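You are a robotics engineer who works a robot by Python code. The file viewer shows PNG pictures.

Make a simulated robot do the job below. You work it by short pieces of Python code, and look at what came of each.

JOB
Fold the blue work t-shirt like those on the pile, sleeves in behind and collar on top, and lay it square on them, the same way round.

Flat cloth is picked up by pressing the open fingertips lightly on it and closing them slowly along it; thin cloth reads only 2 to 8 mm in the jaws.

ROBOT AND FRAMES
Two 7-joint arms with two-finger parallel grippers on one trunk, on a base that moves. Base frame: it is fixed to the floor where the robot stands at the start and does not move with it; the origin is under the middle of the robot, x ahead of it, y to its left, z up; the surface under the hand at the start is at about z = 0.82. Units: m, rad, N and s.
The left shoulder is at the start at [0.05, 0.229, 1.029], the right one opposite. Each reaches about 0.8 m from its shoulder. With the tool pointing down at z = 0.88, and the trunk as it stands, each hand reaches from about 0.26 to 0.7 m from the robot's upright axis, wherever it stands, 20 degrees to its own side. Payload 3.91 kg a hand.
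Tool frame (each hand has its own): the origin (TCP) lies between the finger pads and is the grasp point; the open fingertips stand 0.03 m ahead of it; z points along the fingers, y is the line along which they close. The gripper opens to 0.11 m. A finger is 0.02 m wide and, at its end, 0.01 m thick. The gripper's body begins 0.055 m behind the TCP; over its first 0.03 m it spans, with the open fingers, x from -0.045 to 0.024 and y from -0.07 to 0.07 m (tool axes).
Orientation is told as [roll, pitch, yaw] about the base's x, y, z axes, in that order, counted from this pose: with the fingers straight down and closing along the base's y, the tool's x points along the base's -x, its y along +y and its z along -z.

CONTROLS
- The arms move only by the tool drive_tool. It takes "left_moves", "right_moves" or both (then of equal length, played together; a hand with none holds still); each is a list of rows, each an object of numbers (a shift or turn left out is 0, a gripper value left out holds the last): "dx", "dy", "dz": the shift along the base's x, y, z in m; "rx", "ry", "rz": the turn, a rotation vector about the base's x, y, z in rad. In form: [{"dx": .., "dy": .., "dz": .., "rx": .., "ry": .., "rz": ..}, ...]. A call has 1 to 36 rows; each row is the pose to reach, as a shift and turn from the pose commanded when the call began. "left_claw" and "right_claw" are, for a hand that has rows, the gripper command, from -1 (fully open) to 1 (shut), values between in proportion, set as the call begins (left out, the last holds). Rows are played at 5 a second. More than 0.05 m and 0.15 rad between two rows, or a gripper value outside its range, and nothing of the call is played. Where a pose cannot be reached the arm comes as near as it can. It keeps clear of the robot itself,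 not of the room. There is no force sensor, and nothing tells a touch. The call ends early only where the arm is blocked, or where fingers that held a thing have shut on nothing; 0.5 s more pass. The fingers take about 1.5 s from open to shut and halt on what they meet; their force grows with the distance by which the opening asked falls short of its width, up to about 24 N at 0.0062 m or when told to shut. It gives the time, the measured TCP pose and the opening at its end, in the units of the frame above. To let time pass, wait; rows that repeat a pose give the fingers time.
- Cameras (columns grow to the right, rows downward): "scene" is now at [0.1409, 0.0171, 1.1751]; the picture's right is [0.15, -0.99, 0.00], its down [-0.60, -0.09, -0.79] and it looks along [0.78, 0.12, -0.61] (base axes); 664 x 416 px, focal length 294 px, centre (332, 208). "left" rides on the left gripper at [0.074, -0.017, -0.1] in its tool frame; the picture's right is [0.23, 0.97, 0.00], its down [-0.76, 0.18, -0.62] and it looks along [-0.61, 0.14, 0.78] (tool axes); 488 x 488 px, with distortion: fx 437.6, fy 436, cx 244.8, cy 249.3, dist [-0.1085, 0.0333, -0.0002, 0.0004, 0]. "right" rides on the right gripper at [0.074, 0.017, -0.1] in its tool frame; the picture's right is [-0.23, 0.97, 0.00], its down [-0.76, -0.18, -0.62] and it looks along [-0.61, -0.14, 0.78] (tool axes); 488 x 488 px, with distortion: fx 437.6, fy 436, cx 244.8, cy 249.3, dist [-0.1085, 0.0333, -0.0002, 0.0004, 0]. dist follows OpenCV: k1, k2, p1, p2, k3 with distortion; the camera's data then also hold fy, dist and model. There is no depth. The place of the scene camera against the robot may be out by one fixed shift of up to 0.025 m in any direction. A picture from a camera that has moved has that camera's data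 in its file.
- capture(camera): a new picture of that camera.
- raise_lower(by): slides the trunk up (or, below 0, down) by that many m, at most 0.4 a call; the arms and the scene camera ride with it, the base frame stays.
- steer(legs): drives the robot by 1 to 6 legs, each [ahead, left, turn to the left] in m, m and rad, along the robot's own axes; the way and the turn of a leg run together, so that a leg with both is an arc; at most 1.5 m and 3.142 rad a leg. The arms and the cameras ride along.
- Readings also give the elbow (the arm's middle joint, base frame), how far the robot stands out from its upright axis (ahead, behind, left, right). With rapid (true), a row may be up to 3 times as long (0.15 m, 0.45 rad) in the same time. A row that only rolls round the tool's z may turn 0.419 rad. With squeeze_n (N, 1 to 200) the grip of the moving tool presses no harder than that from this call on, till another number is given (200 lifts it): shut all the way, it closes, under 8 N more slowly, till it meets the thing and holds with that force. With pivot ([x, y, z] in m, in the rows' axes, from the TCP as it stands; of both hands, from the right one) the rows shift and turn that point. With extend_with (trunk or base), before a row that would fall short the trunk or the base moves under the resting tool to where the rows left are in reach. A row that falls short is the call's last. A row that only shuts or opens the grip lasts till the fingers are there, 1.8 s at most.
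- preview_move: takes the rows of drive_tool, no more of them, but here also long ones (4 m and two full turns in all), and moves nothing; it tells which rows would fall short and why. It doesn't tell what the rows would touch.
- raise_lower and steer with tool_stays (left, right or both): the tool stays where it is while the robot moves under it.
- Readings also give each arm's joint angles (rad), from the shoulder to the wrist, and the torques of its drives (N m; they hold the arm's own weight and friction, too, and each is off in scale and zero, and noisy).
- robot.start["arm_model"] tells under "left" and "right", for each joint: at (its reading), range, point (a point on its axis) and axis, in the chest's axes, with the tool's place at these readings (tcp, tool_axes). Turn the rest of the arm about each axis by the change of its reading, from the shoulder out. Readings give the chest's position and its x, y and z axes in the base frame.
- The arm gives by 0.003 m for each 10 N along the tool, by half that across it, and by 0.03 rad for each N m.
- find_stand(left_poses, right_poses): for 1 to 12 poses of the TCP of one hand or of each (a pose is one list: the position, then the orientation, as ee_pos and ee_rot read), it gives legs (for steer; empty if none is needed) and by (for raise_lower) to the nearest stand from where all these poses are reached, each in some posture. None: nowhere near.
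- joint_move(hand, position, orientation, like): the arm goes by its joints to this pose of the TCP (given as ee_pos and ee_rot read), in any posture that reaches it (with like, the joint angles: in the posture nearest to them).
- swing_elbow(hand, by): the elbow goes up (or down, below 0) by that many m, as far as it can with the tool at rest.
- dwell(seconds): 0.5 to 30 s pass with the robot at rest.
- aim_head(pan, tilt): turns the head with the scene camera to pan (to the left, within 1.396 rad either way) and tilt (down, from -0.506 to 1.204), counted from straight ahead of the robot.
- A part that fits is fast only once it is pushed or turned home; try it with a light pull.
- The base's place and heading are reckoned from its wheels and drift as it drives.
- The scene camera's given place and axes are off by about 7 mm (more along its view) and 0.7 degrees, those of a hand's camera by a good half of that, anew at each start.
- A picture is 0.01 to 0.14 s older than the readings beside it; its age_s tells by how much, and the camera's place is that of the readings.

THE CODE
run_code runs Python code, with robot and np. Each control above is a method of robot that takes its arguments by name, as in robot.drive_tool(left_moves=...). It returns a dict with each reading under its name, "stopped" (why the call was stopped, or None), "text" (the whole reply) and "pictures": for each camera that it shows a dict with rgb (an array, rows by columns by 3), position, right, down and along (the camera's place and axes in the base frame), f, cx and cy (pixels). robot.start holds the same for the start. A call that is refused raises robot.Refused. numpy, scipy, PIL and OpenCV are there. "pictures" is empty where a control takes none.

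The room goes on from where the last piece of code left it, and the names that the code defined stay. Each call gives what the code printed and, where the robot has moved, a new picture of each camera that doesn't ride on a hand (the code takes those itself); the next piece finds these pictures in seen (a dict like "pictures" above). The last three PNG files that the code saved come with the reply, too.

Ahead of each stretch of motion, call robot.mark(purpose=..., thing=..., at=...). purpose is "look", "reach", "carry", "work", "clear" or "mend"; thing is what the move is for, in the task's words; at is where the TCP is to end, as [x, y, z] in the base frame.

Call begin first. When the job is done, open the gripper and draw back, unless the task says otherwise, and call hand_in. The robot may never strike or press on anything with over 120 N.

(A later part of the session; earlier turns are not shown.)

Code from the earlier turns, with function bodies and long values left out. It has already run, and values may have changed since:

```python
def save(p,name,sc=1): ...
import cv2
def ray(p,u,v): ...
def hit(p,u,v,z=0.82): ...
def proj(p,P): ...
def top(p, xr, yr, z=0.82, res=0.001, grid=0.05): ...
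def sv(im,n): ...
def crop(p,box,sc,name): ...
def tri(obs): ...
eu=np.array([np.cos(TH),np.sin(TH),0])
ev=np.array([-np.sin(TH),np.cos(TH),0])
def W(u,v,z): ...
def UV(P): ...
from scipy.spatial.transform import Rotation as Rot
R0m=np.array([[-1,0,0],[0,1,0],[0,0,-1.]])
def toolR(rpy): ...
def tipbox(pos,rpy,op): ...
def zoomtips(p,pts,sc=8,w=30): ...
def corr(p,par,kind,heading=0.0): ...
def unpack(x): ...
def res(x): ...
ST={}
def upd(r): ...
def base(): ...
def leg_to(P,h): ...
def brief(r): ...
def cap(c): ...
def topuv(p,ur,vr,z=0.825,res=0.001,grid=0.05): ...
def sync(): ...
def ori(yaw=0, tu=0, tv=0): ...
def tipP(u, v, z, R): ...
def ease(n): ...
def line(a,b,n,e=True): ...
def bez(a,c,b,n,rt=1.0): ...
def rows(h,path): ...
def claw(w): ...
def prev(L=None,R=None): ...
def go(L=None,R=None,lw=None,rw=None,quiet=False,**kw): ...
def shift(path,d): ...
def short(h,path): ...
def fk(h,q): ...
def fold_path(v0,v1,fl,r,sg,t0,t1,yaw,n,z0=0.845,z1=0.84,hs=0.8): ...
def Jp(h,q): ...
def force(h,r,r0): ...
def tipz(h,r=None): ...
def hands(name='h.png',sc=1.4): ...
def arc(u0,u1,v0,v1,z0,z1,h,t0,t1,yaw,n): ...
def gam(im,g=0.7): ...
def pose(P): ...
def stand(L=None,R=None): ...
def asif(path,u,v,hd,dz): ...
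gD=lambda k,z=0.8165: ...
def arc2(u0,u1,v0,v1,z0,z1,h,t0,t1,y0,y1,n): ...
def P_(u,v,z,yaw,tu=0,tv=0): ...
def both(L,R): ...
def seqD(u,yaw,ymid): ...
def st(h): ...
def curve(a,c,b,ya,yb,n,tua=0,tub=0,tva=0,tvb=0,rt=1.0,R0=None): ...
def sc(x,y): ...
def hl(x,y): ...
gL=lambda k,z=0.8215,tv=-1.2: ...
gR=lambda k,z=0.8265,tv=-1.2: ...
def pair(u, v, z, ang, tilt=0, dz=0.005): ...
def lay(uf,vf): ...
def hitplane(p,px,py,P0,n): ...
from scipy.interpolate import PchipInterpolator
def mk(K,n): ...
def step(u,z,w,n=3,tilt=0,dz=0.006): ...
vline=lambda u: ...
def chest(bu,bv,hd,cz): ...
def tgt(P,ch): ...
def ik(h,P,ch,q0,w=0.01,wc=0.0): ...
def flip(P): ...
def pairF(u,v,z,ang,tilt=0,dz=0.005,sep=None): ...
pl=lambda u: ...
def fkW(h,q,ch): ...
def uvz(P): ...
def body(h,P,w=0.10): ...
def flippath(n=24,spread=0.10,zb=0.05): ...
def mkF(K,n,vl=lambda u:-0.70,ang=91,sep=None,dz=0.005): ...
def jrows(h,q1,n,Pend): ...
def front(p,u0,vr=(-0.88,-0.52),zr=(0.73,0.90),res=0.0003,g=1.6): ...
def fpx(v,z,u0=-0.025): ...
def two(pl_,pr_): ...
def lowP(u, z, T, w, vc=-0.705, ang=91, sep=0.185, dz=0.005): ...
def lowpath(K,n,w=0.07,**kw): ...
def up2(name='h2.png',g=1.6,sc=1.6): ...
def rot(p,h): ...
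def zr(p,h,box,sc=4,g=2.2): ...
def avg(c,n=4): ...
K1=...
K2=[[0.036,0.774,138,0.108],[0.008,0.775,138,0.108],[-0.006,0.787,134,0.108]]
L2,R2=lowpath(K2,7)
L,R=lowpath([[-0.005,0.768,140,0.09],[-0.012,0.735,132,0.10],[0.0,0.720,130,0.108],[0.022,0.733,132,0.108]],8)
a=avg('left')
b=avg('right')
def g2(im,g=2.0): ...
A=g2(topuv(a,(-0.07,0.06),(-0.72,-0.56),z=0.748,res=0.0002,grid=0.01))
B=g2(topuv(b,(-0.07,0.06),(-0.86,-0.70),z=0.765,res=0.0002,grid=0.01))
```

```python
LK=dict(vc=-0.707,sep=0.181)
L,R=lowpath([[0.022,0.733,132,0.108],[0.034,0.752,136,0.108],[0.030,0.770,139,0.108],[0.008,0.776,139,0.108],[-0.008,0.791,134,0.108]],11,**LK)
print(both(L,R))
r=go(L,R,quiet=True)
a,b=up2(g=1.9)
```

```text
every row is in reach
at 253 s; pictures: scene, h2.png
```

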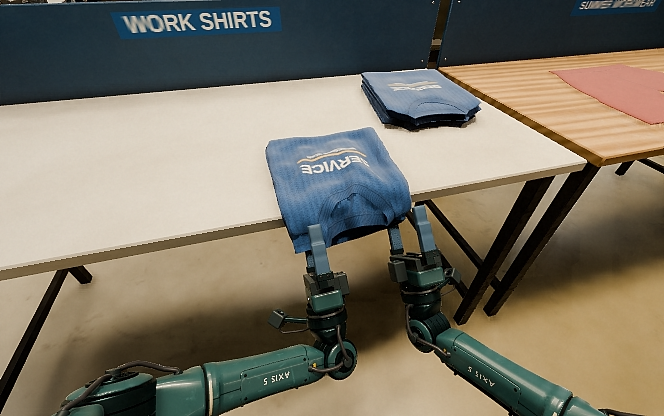

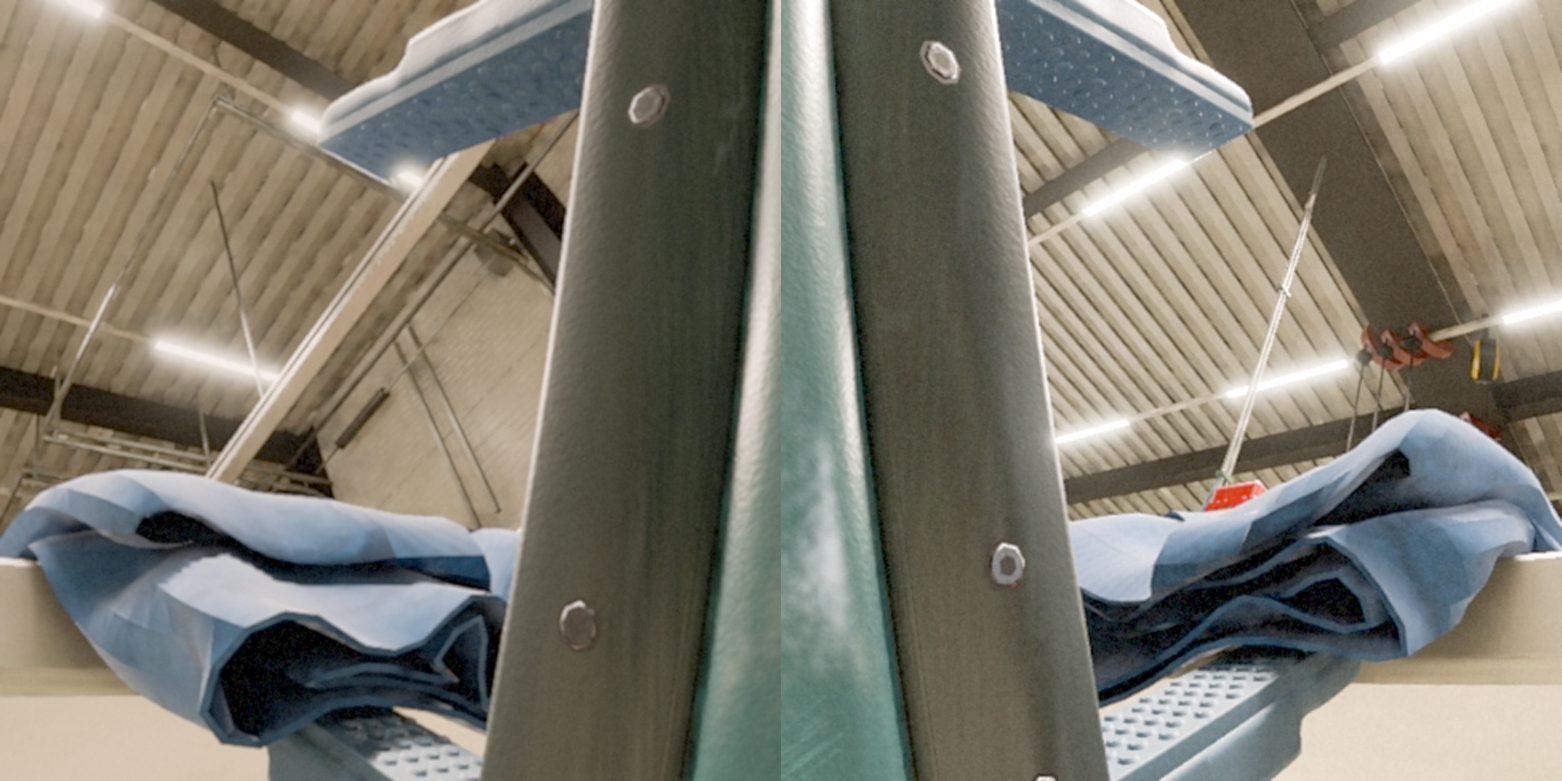

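```python
K=np.array([[-0.008,0.791,134],[-0.017,0.803,120],[-0.019,0.815,100],[-0.014,0.823,80]])
d=np.hypot(*np.diff(K[:,:2],axis=0).T)+0.0012*np.abs(np.diff(K[:,2])); s=np.r_[0,np.cumsum(d)]; f_=PchipInterpolator(s/s[-1],K)
ws=[0.09,0.075,0.065]+[0.06]*8
S=[lowP(*k,w_,**LK) for k,w_ in zip(f_(ease(11)),ws)]
L,R=[x[0] for x in S],[x[1] for x in S]
print(both(L,R))
r=go(L,R,lw=0.06,rw=0.06,quiet=True)
a,b=up2(g=1.7)
p=cap('scene'); crop(p,(230,110,470,330),4,'c.png')
sv(topuv(p,(-0.12,0.36),(-0.92,-0.48),z=0.835,res=0.0005),'t.png')
print(ST['left_joint angles'],ST['right_joint angles'])
```

```text
every row is in reach
[0.494, 0.192, -1.028, 1.887, -0.815, -1.562, -0.382] [0.609, 0.639, -0.958, 1.937, -0.237, -0.754, -0.461]
at 256 s; pictures: scene, h2.png, c.png, t.png
```

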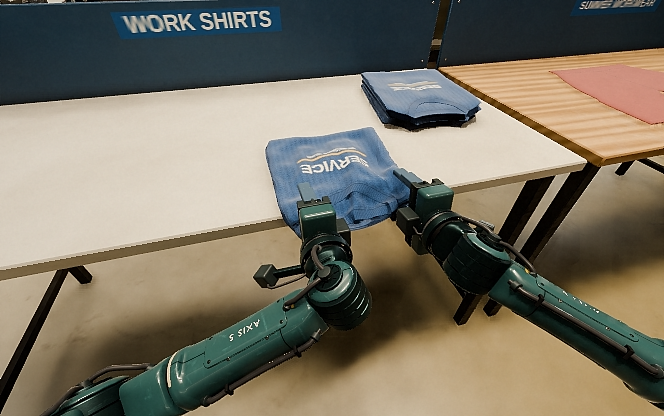

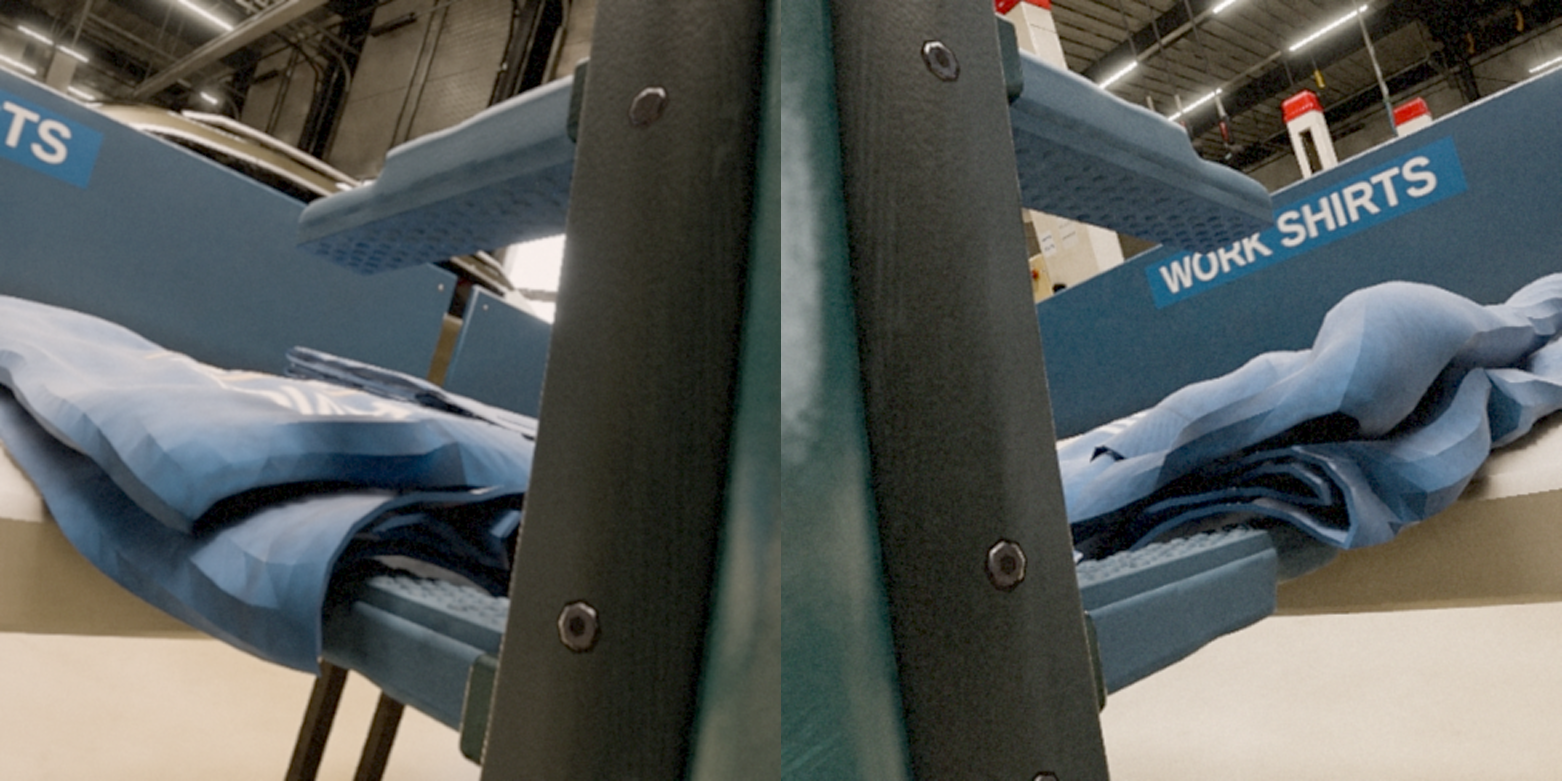

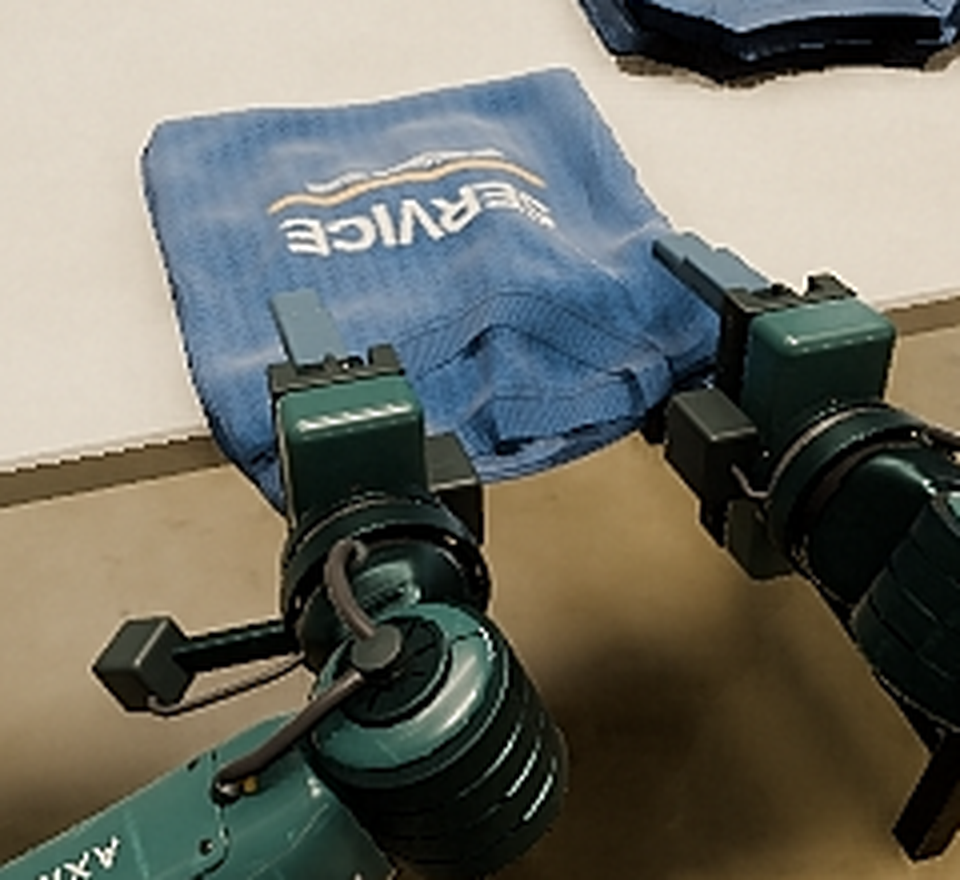

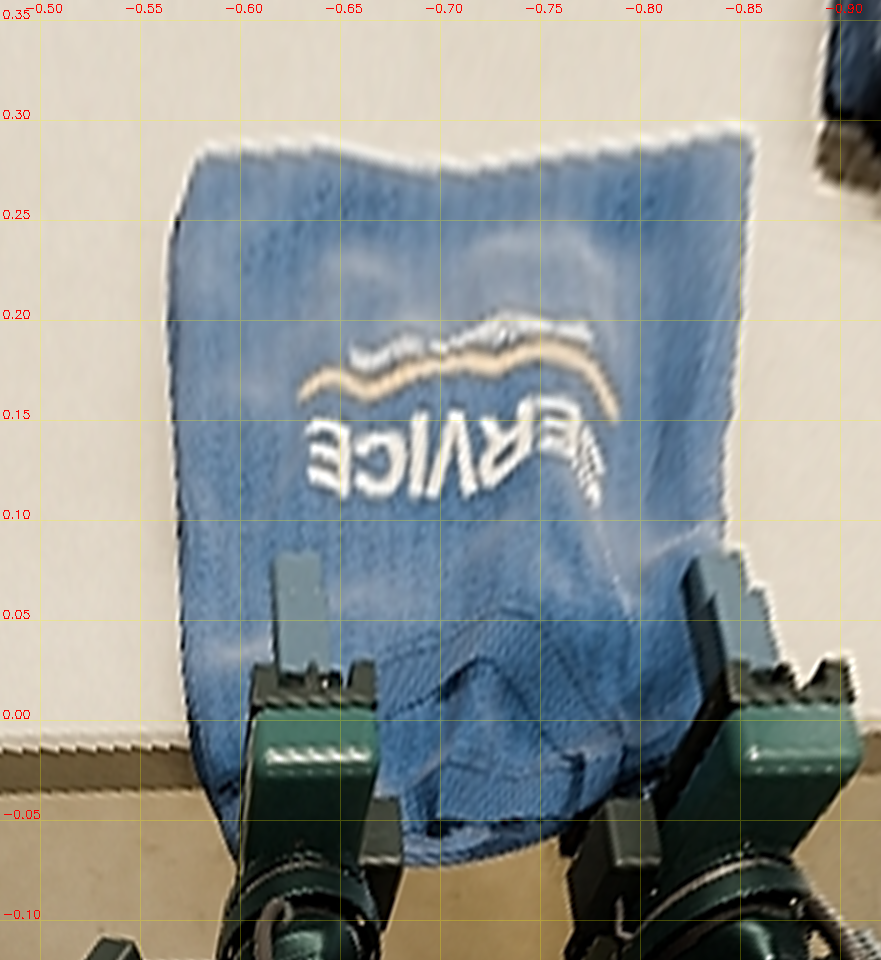

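```python
def overlay(p,h,w,hs=(0.0,0.022),box=None,sc=4,g=1.7):
    P=(np.array(ST[h+'_ee_pos']),Rot.from_euler('xyz',ST[h+'_ee_rot'])); Rt=P[1].as_matrix()@R0m
    n=Rt[:,1]*np.sign(Rt[2,1]); d=Rt[:,2]; xx=Rt[:,0]
    im=zr(p,h,box,sc,g).copy()
    def px(X):
        c,r_=proj(p,X); 
        c2,r2=(r_,487-c) if h=='left' else (487-r_,c)
        return (int((c2-box[0]+.5)*sc),int((r2-box[1]+.5)*sc))
    for hh in hs:
        for dep in np.arange(0,0.071,0.01):
            C=P[0]+d*(0.03-dep)+n*(-w/2+hh)
            cv2.line(im,px(C-0.01*xx),px(C+0.01*xx),(255,255,0) if hh else (255,0,0),1); cv2.putText(im,'%d'%round(dep*100),px(C+0.011*xx),0,0.5,(255,255,0) if hh else (255,0,0),1)
    return im
a=avg('left'); b=avg('right')
sv(overlay(a,'left',0.06,box=(0,160,340,440)),'l.png'); sv(overlay(b,'right',0.06,box=(148,140,488,420)),'r.png')
```

```text
at 256 s; pictures: l.png, r.png
```

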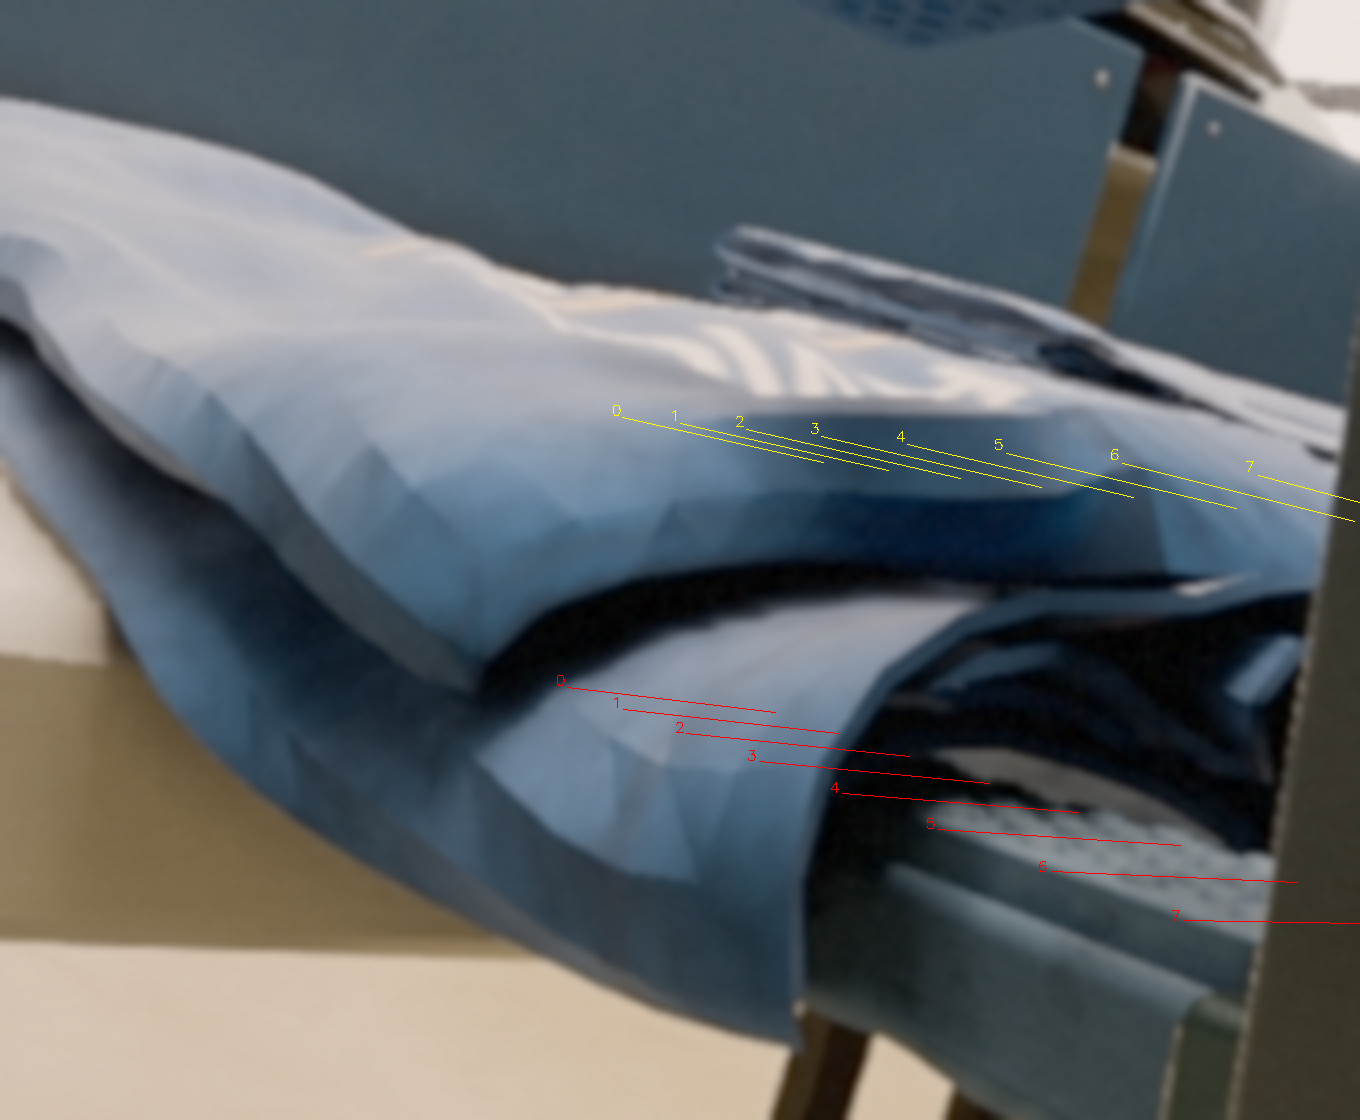

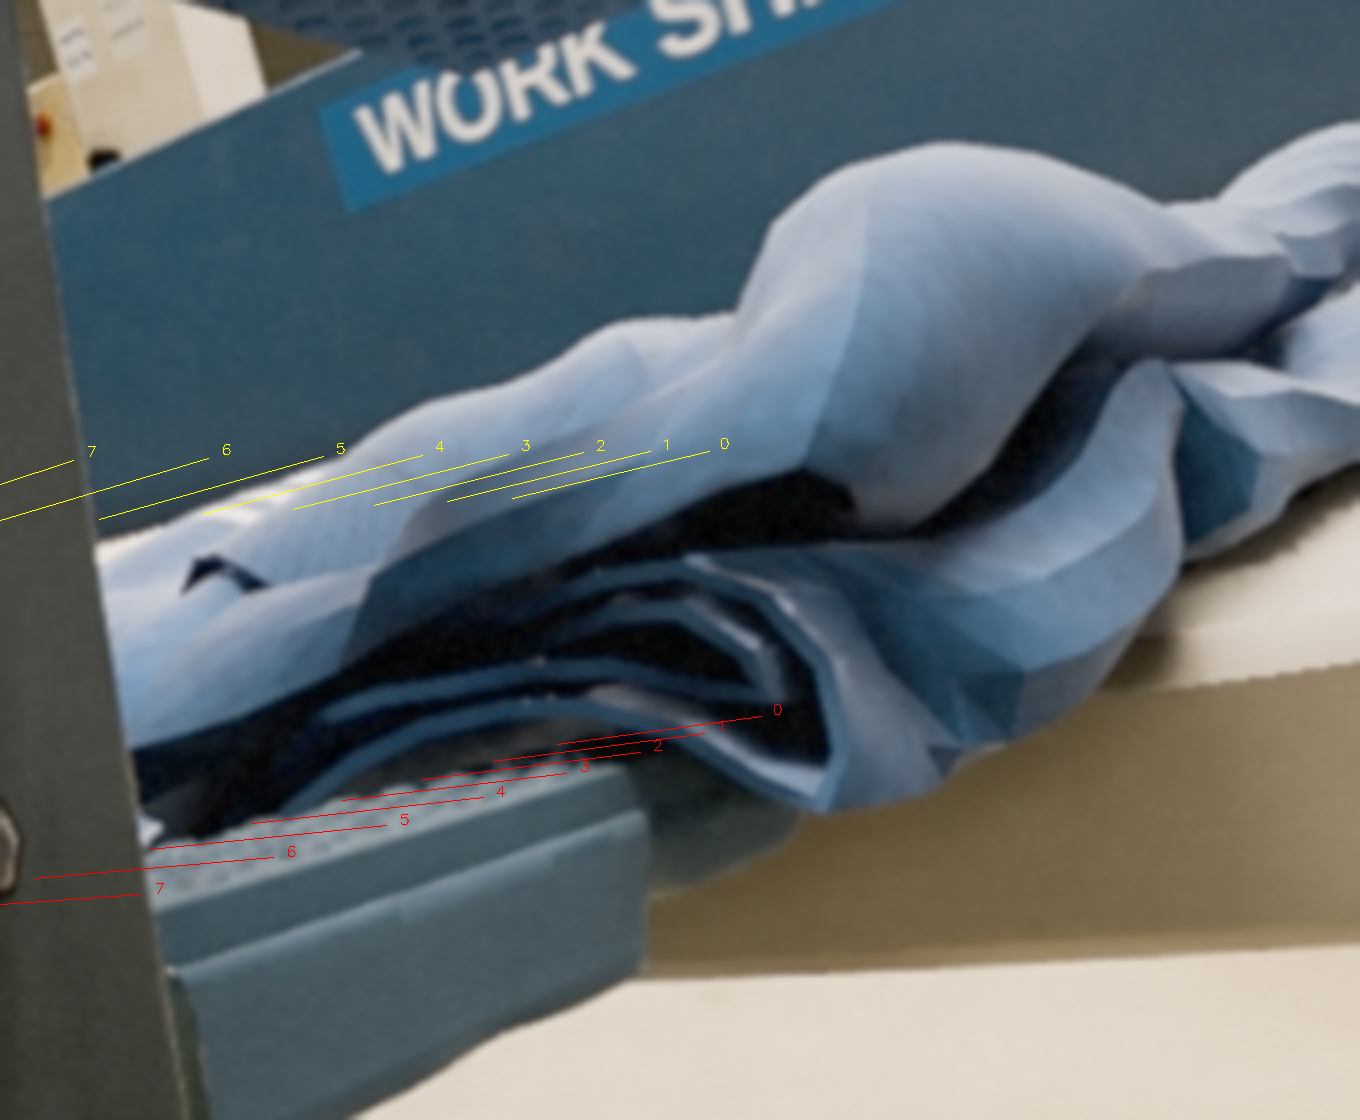

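```python
S=[lowP(-0.011,0.825,80,w_,**LK) for w_ in (0.035,0.02,0.012,0.010,0.010,0.010)]
robot.mark(purpose='reach',thing='collar end of the blue work t-shirt',at=[float(x) for x in S[-1][0][0]])
r=go([x[0] for x in S],[x[1] for x in S],lw=0.0,rw=0.0)
a,b=up2(g=1.5)
p=cap('scene'); crop(p,(230,110,470,330),4,'c.png')
```

```text
stopped None t 257.6 base [ 0.0082 -0.615  -0.139 ] [-0.5391 -0.536 ]
left uvz [-0.0411 -0.6176] 0.8347 rot [1.391, 0.0, -1.396] op 0.007 tq [9.49, -0.82, 3.03, 3.66, -0.87, 0.43, 0.09]
right uvz [-0.0383 -0.7979] 0.8393 rot [-1.389, -0.003, 1.751] op 0.0067 tq [10.71, 1.19, 4.92, 4.55, -0.57, 0.4, -0.08]
  left meas-cmd [ 0.0002 -0.0006 -0.0004]
  right meas-cmd [-0.0002  0.0001 -0.0008]
at 258 s; pictures: scene, h2.png, c.png
```

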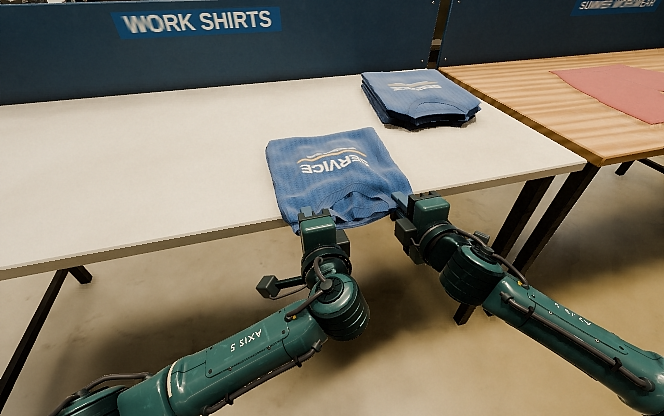

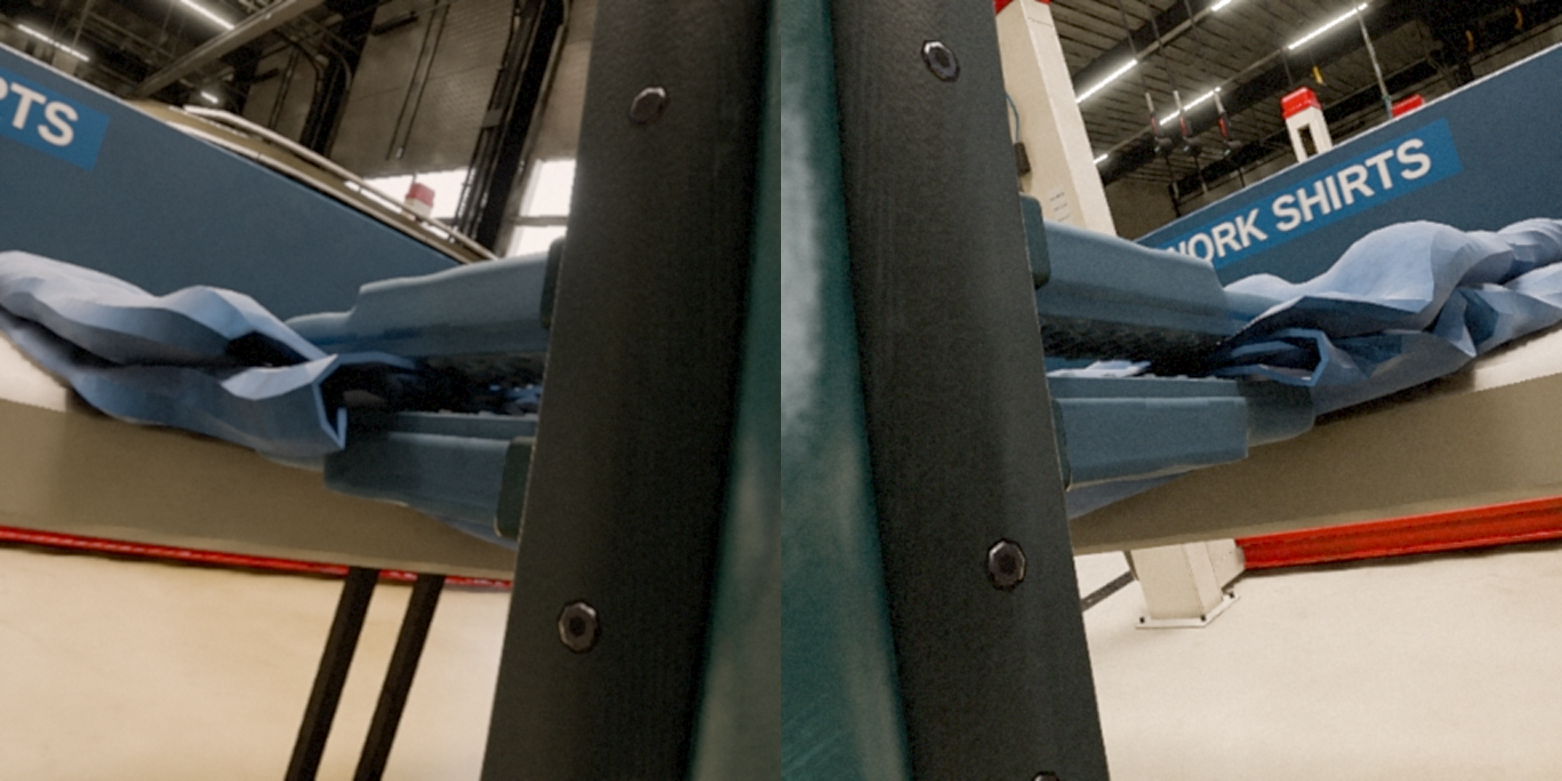

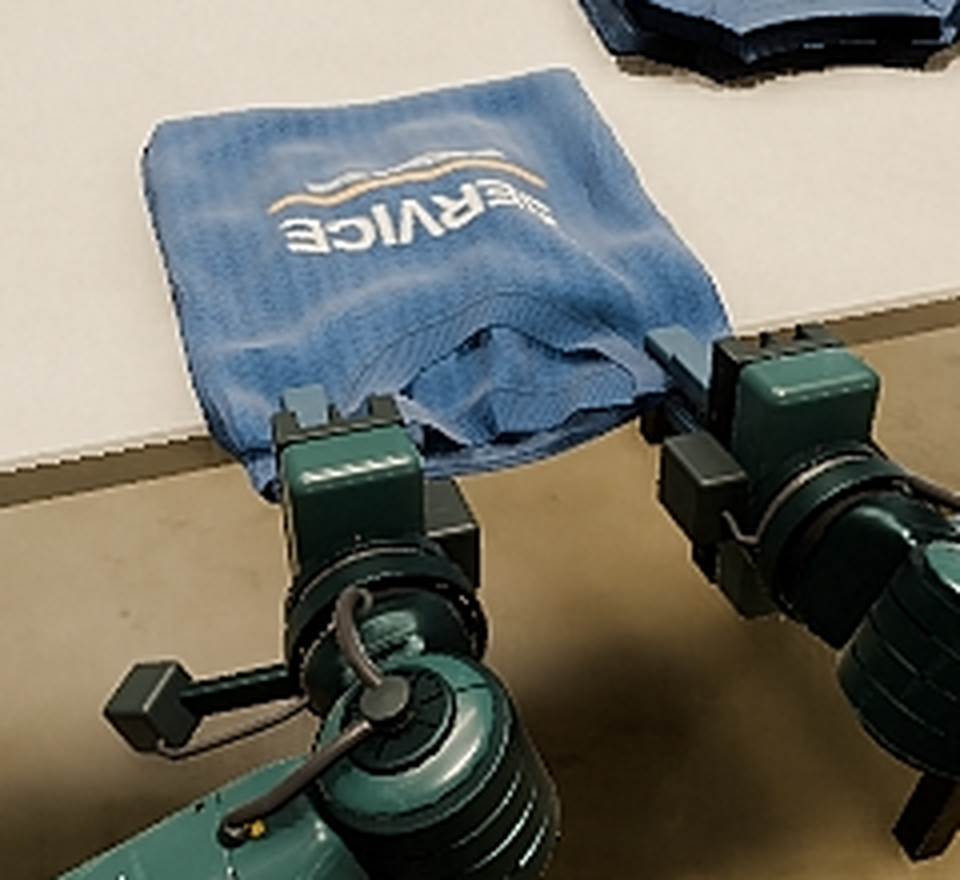

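```python
ref=dict(ST)
K=np.array([[-0.010,0.830,80,-0.707,91,0.181],[-0.002,0.87,75,-0.708,90.5,0.188],[0.06,0.955,65,-0.715,88.5,0.193],[0.17,1.04,55,-0.73,86,0.194]])
def pathK(K,n):
    K=np.array(K,float); d=np.hypot(*np.diff(K[:,:2],axis=0).T); s=np.r_[0,np.cumsum(d)]; f_=PchipInterpolator(s/s[-1],K)
    S=[pairF(k[0],k[3],k[1],k[4],k[2],0.005,k[5]) for k in f_(ease(n))]
    return [x[0] for x in S],[x[1] for x in S]
L,R=pathK(K,12)
print(both(L,R))
robot.mark(purpose='carry',thing='folded blue work t-shirt, to the pile',at=[float(x) for x in pairF(0.31,pl(0.31),0.895,85,70)[0][0]])
r=go(L,R)
a,b=up2(g=1.3)
```

```text
every row is in reach
stopped None t 260.5 base [ 0.0082 -0.615  -0.139 ] [-0.5391 -0.536 ]
left uvz [ 0.1524 -0.6321] 1.0563 rot [0.96, 0.002, -1.487] op 0.007 tq [18.19, 0.02, 2.06, 2.64, -0.65, 0.87, 0.18]
right uvz [ 0.1394 -0.8241] 1.0618 rot [-0.957, -0.002, 1.66] op 0.0067 tq [17.77, 0.42, 4.3, 2.96, -0.66, 0.82, -0.05]
  left meas-cmd [ 0.0003 -0.0005 -0.0009]
  right meas-cmd [ 0.0005  0.001  -0.0004]
at 261 s; pictures: scene, h2.png
```

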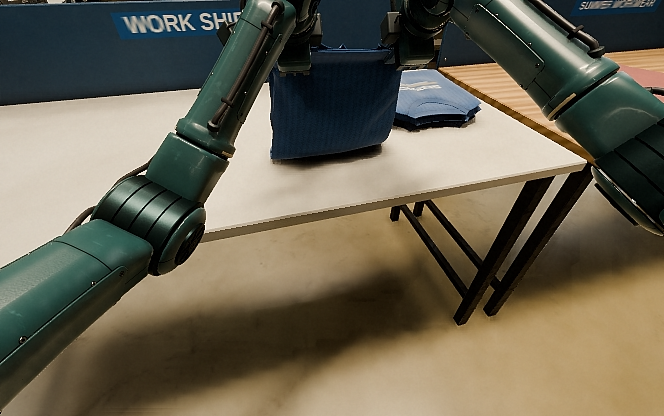

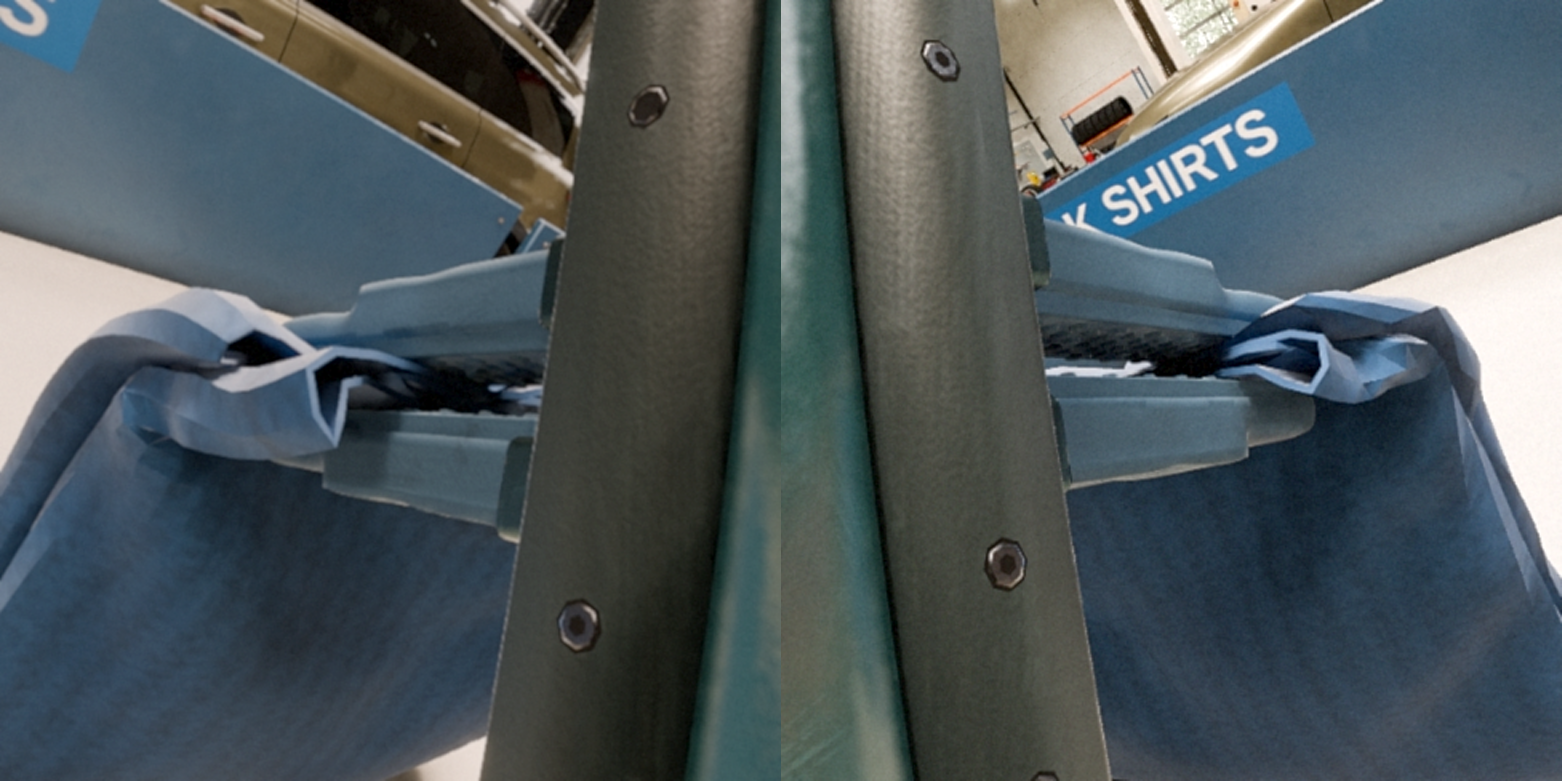

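```python
p_before=p
sv(topuv(p_before,(0.18,0.70),(-1.30,-0.82),z=0.88,res=0.0006),'t.png')
r=robot.raise_lower(by=0.175); upd(r); sync(); brief(r); print(ST['chest position'],st('left'),st('right'))
```

```text
stopped None t 266.7 base [ 0.0082 -0.615  -0.139 ] [-0.5391 -0.536 ]
left uvz [ 0.1531 -0.6325] 1.2304 rot [0.96, 0.002, -1.487] op 0.007 tq [17.99, 0.27, 2.74, 2.57, -0.59, 0.69, 0.06]
right uvz [ 0.1391 -0.8256] 1.2351 rot [-0.957, -0.002, 1.658] op 0.0067 tq [18.7, -0.25, 4.68, 2.37, -0.49, 0.66, -0.13]
[0.0065, -0.6141, 1.2381] [ 0.1776 -0.6343  1.2132] [ 0.1636 -0.8274  1.2178]
at 267 s; pictures: scene, t.png
```

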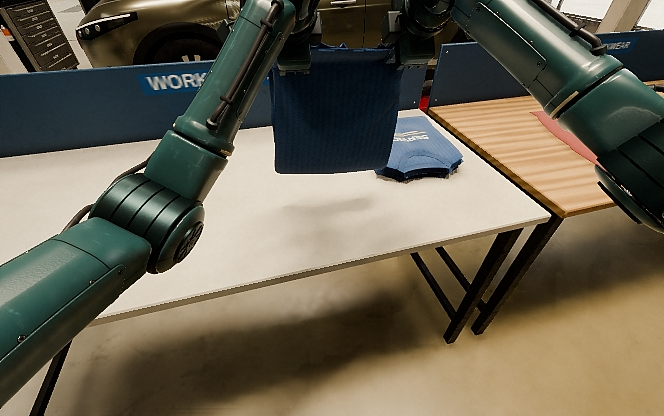

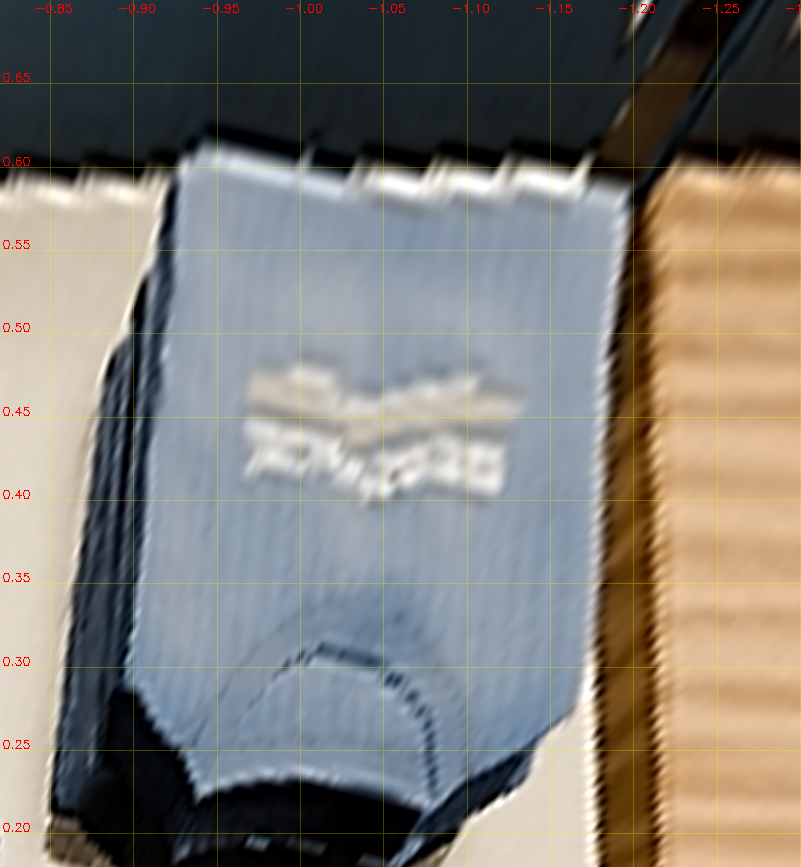

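```python
r=robot.steer(legs=[leg_to(W(-0.16,-0.86,0),-0.150)]); upd(r); sync(); brief(r); print(st('left'),st('right'))
p=cap('scene'); save(p,'s.png',2)
sv(topuv(p,(0.18,0.70),(-1.30,-0.82),z=0.88,res=0.0006),'t.png')
a,b=up2(g=1.3)
```

```text
stopped None t 271.5 base [ 0.4236 -0.8843 -0.158 ] [-0.1719 -0.868 ]
left uvz [ 0.5222 -0.9676] 1.2315 rot [0.96, 0.002, -1.497] op 0.007 tq [17.45, 0.51, 2.23, 3.13, -0.6, 0.87, 0.11]
right uvz [ 0.5061 -1.1605] 1.2365 rot [-0.956, 0.0, 1.647] op 0.0067 tq [18.21, 0.41, 4.44, 2.66, -0.59, 0.71, -0.09]
[ 0.5467 -0.9696  1.2143] [ 0.5305 -1.1625  1.2192]
at 274 s; pictures: scene, s.png, t.png, h2.png
```

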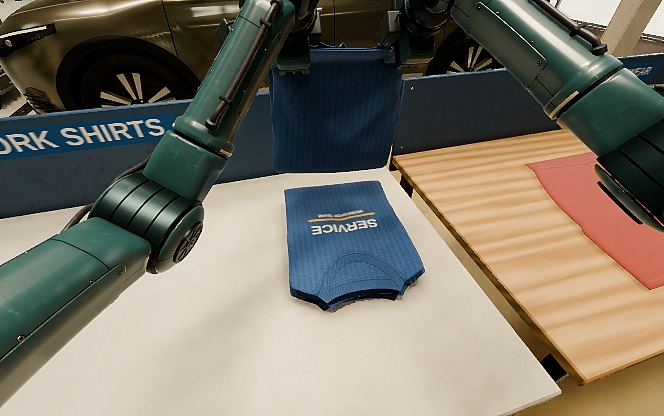

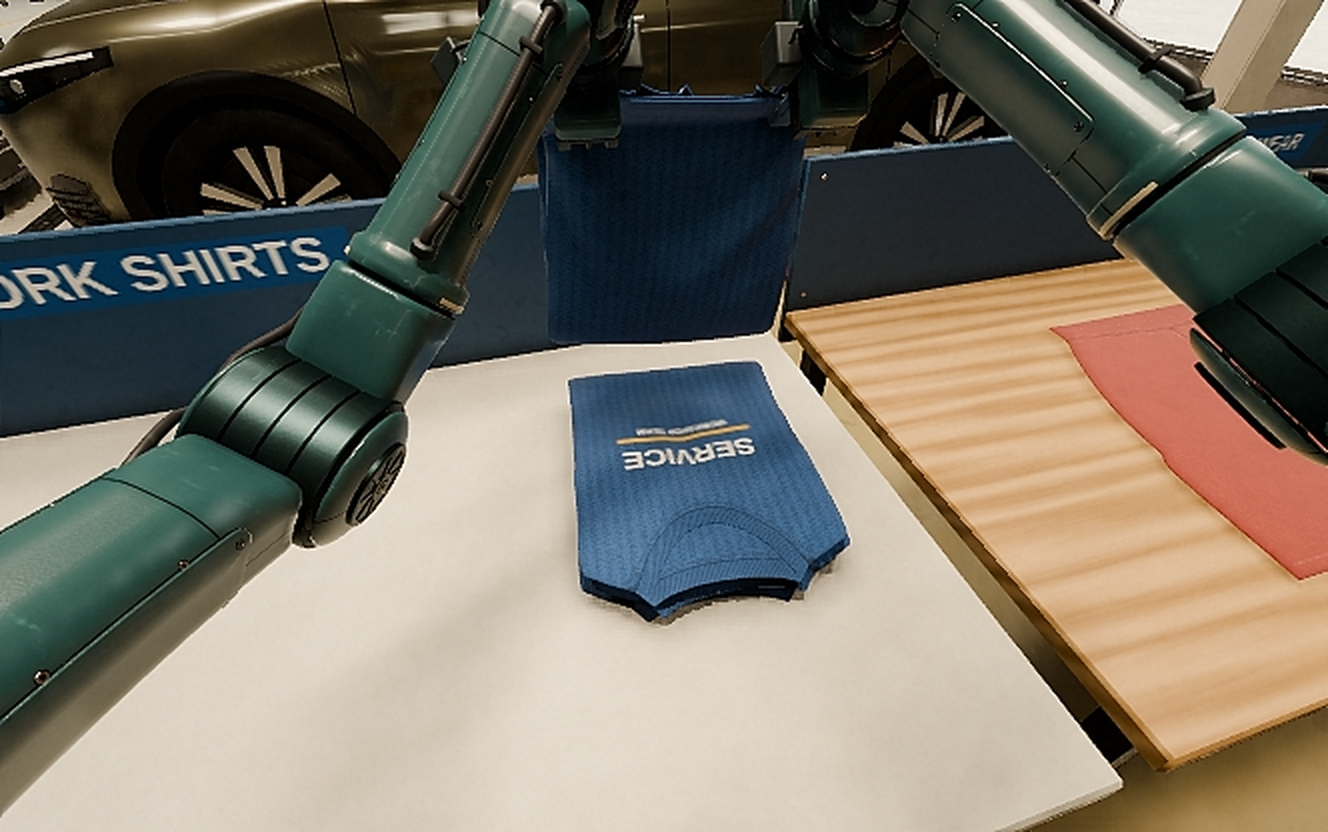

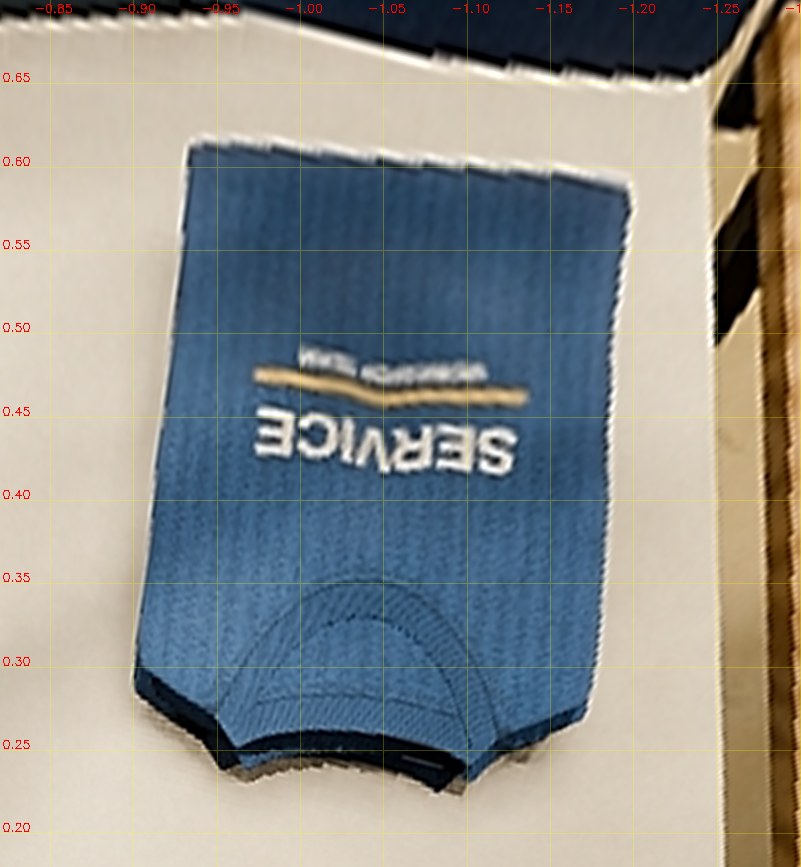

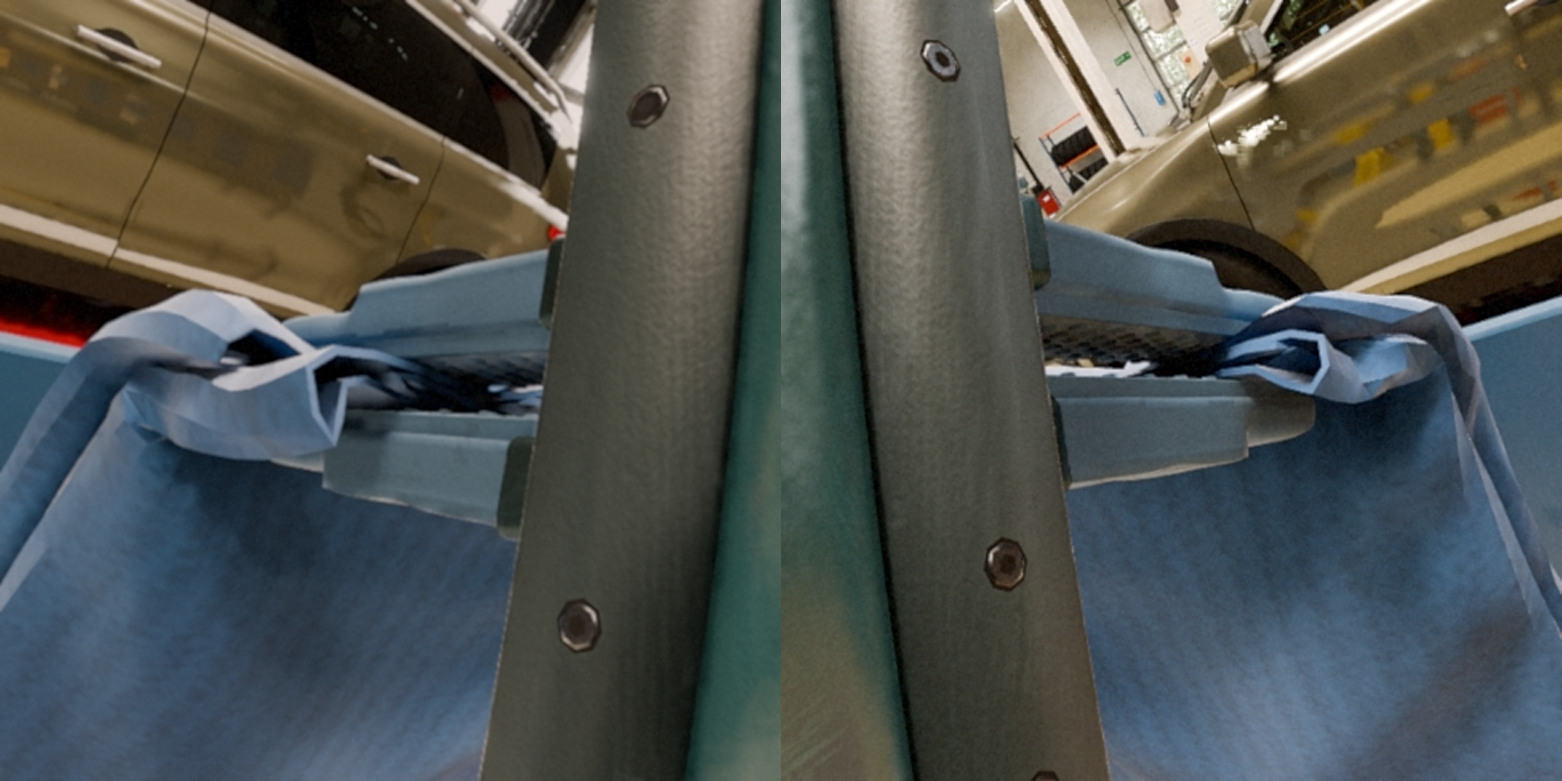

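```python
pl=lambda u:-1.037-0.092*(u-0.285)
ps=avg('scene')
crop(ps,(255,30,425,200),6,'c.png') if False else sv(cv2.resize((255*(ps['rgb'][30:200,255:425]/255.)**(1/1.8)).astype(np.uint8),None,fx=6,fy=6,interpolation=cv2.INTER_CUBIC),'c.png')
C=np.array(ps['position'])
nrm=eu*np.cos(np.radians(-5))+ev*np.sin(np.radians(-5))
for off in (0.0,0.02,0.04,0.06):
    P0=W(0.5386+off,-1.066,1.0); out=[]
    for px in [(274.5,170.5),(387.5,166),(270,70),(403,72)]:
        d=ray(ps,*px); t=((P0-C)@nrm)/(d@nrm); out.append(uvz(C+t*d).round(3))
    print(off,out,np.linalg.norm(out[0]-out[1]).round(3))
```

```text
0.0 [array([ 0.552, -0.915,  0.984]), array([ 0.528, -1.189,  0.966]), array([ 0.55 , -0.934,  1.202]), array([ 0.528, -1.192,  1.185])] 0.276
0.02 [array([ 0.572, -0.916,  0.971]), array([ 0.547, -1.199,  0.952]), array([ 0.57 , -0.935,  1.196]), array([ 0.547, -1.202,  1.179])] 0.285
0.04 [array([ 0.592, -0.916,  0.958]), array([ 0.566, -1.209,  0.938]), array([ 0.59 , -0.937,  1.191]), array([ 0.566, -1.212,  1.173])] 0.295
0.06 [array([ 0.612, -0.917,  0.945]), array([ 0.585, -1.219,  0.925]), array([ 0.61 , -0.938,  1.185]), array([ 0.585, -1.223,  1.167])] 0.304
at 278 s; pictures: c.png
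```

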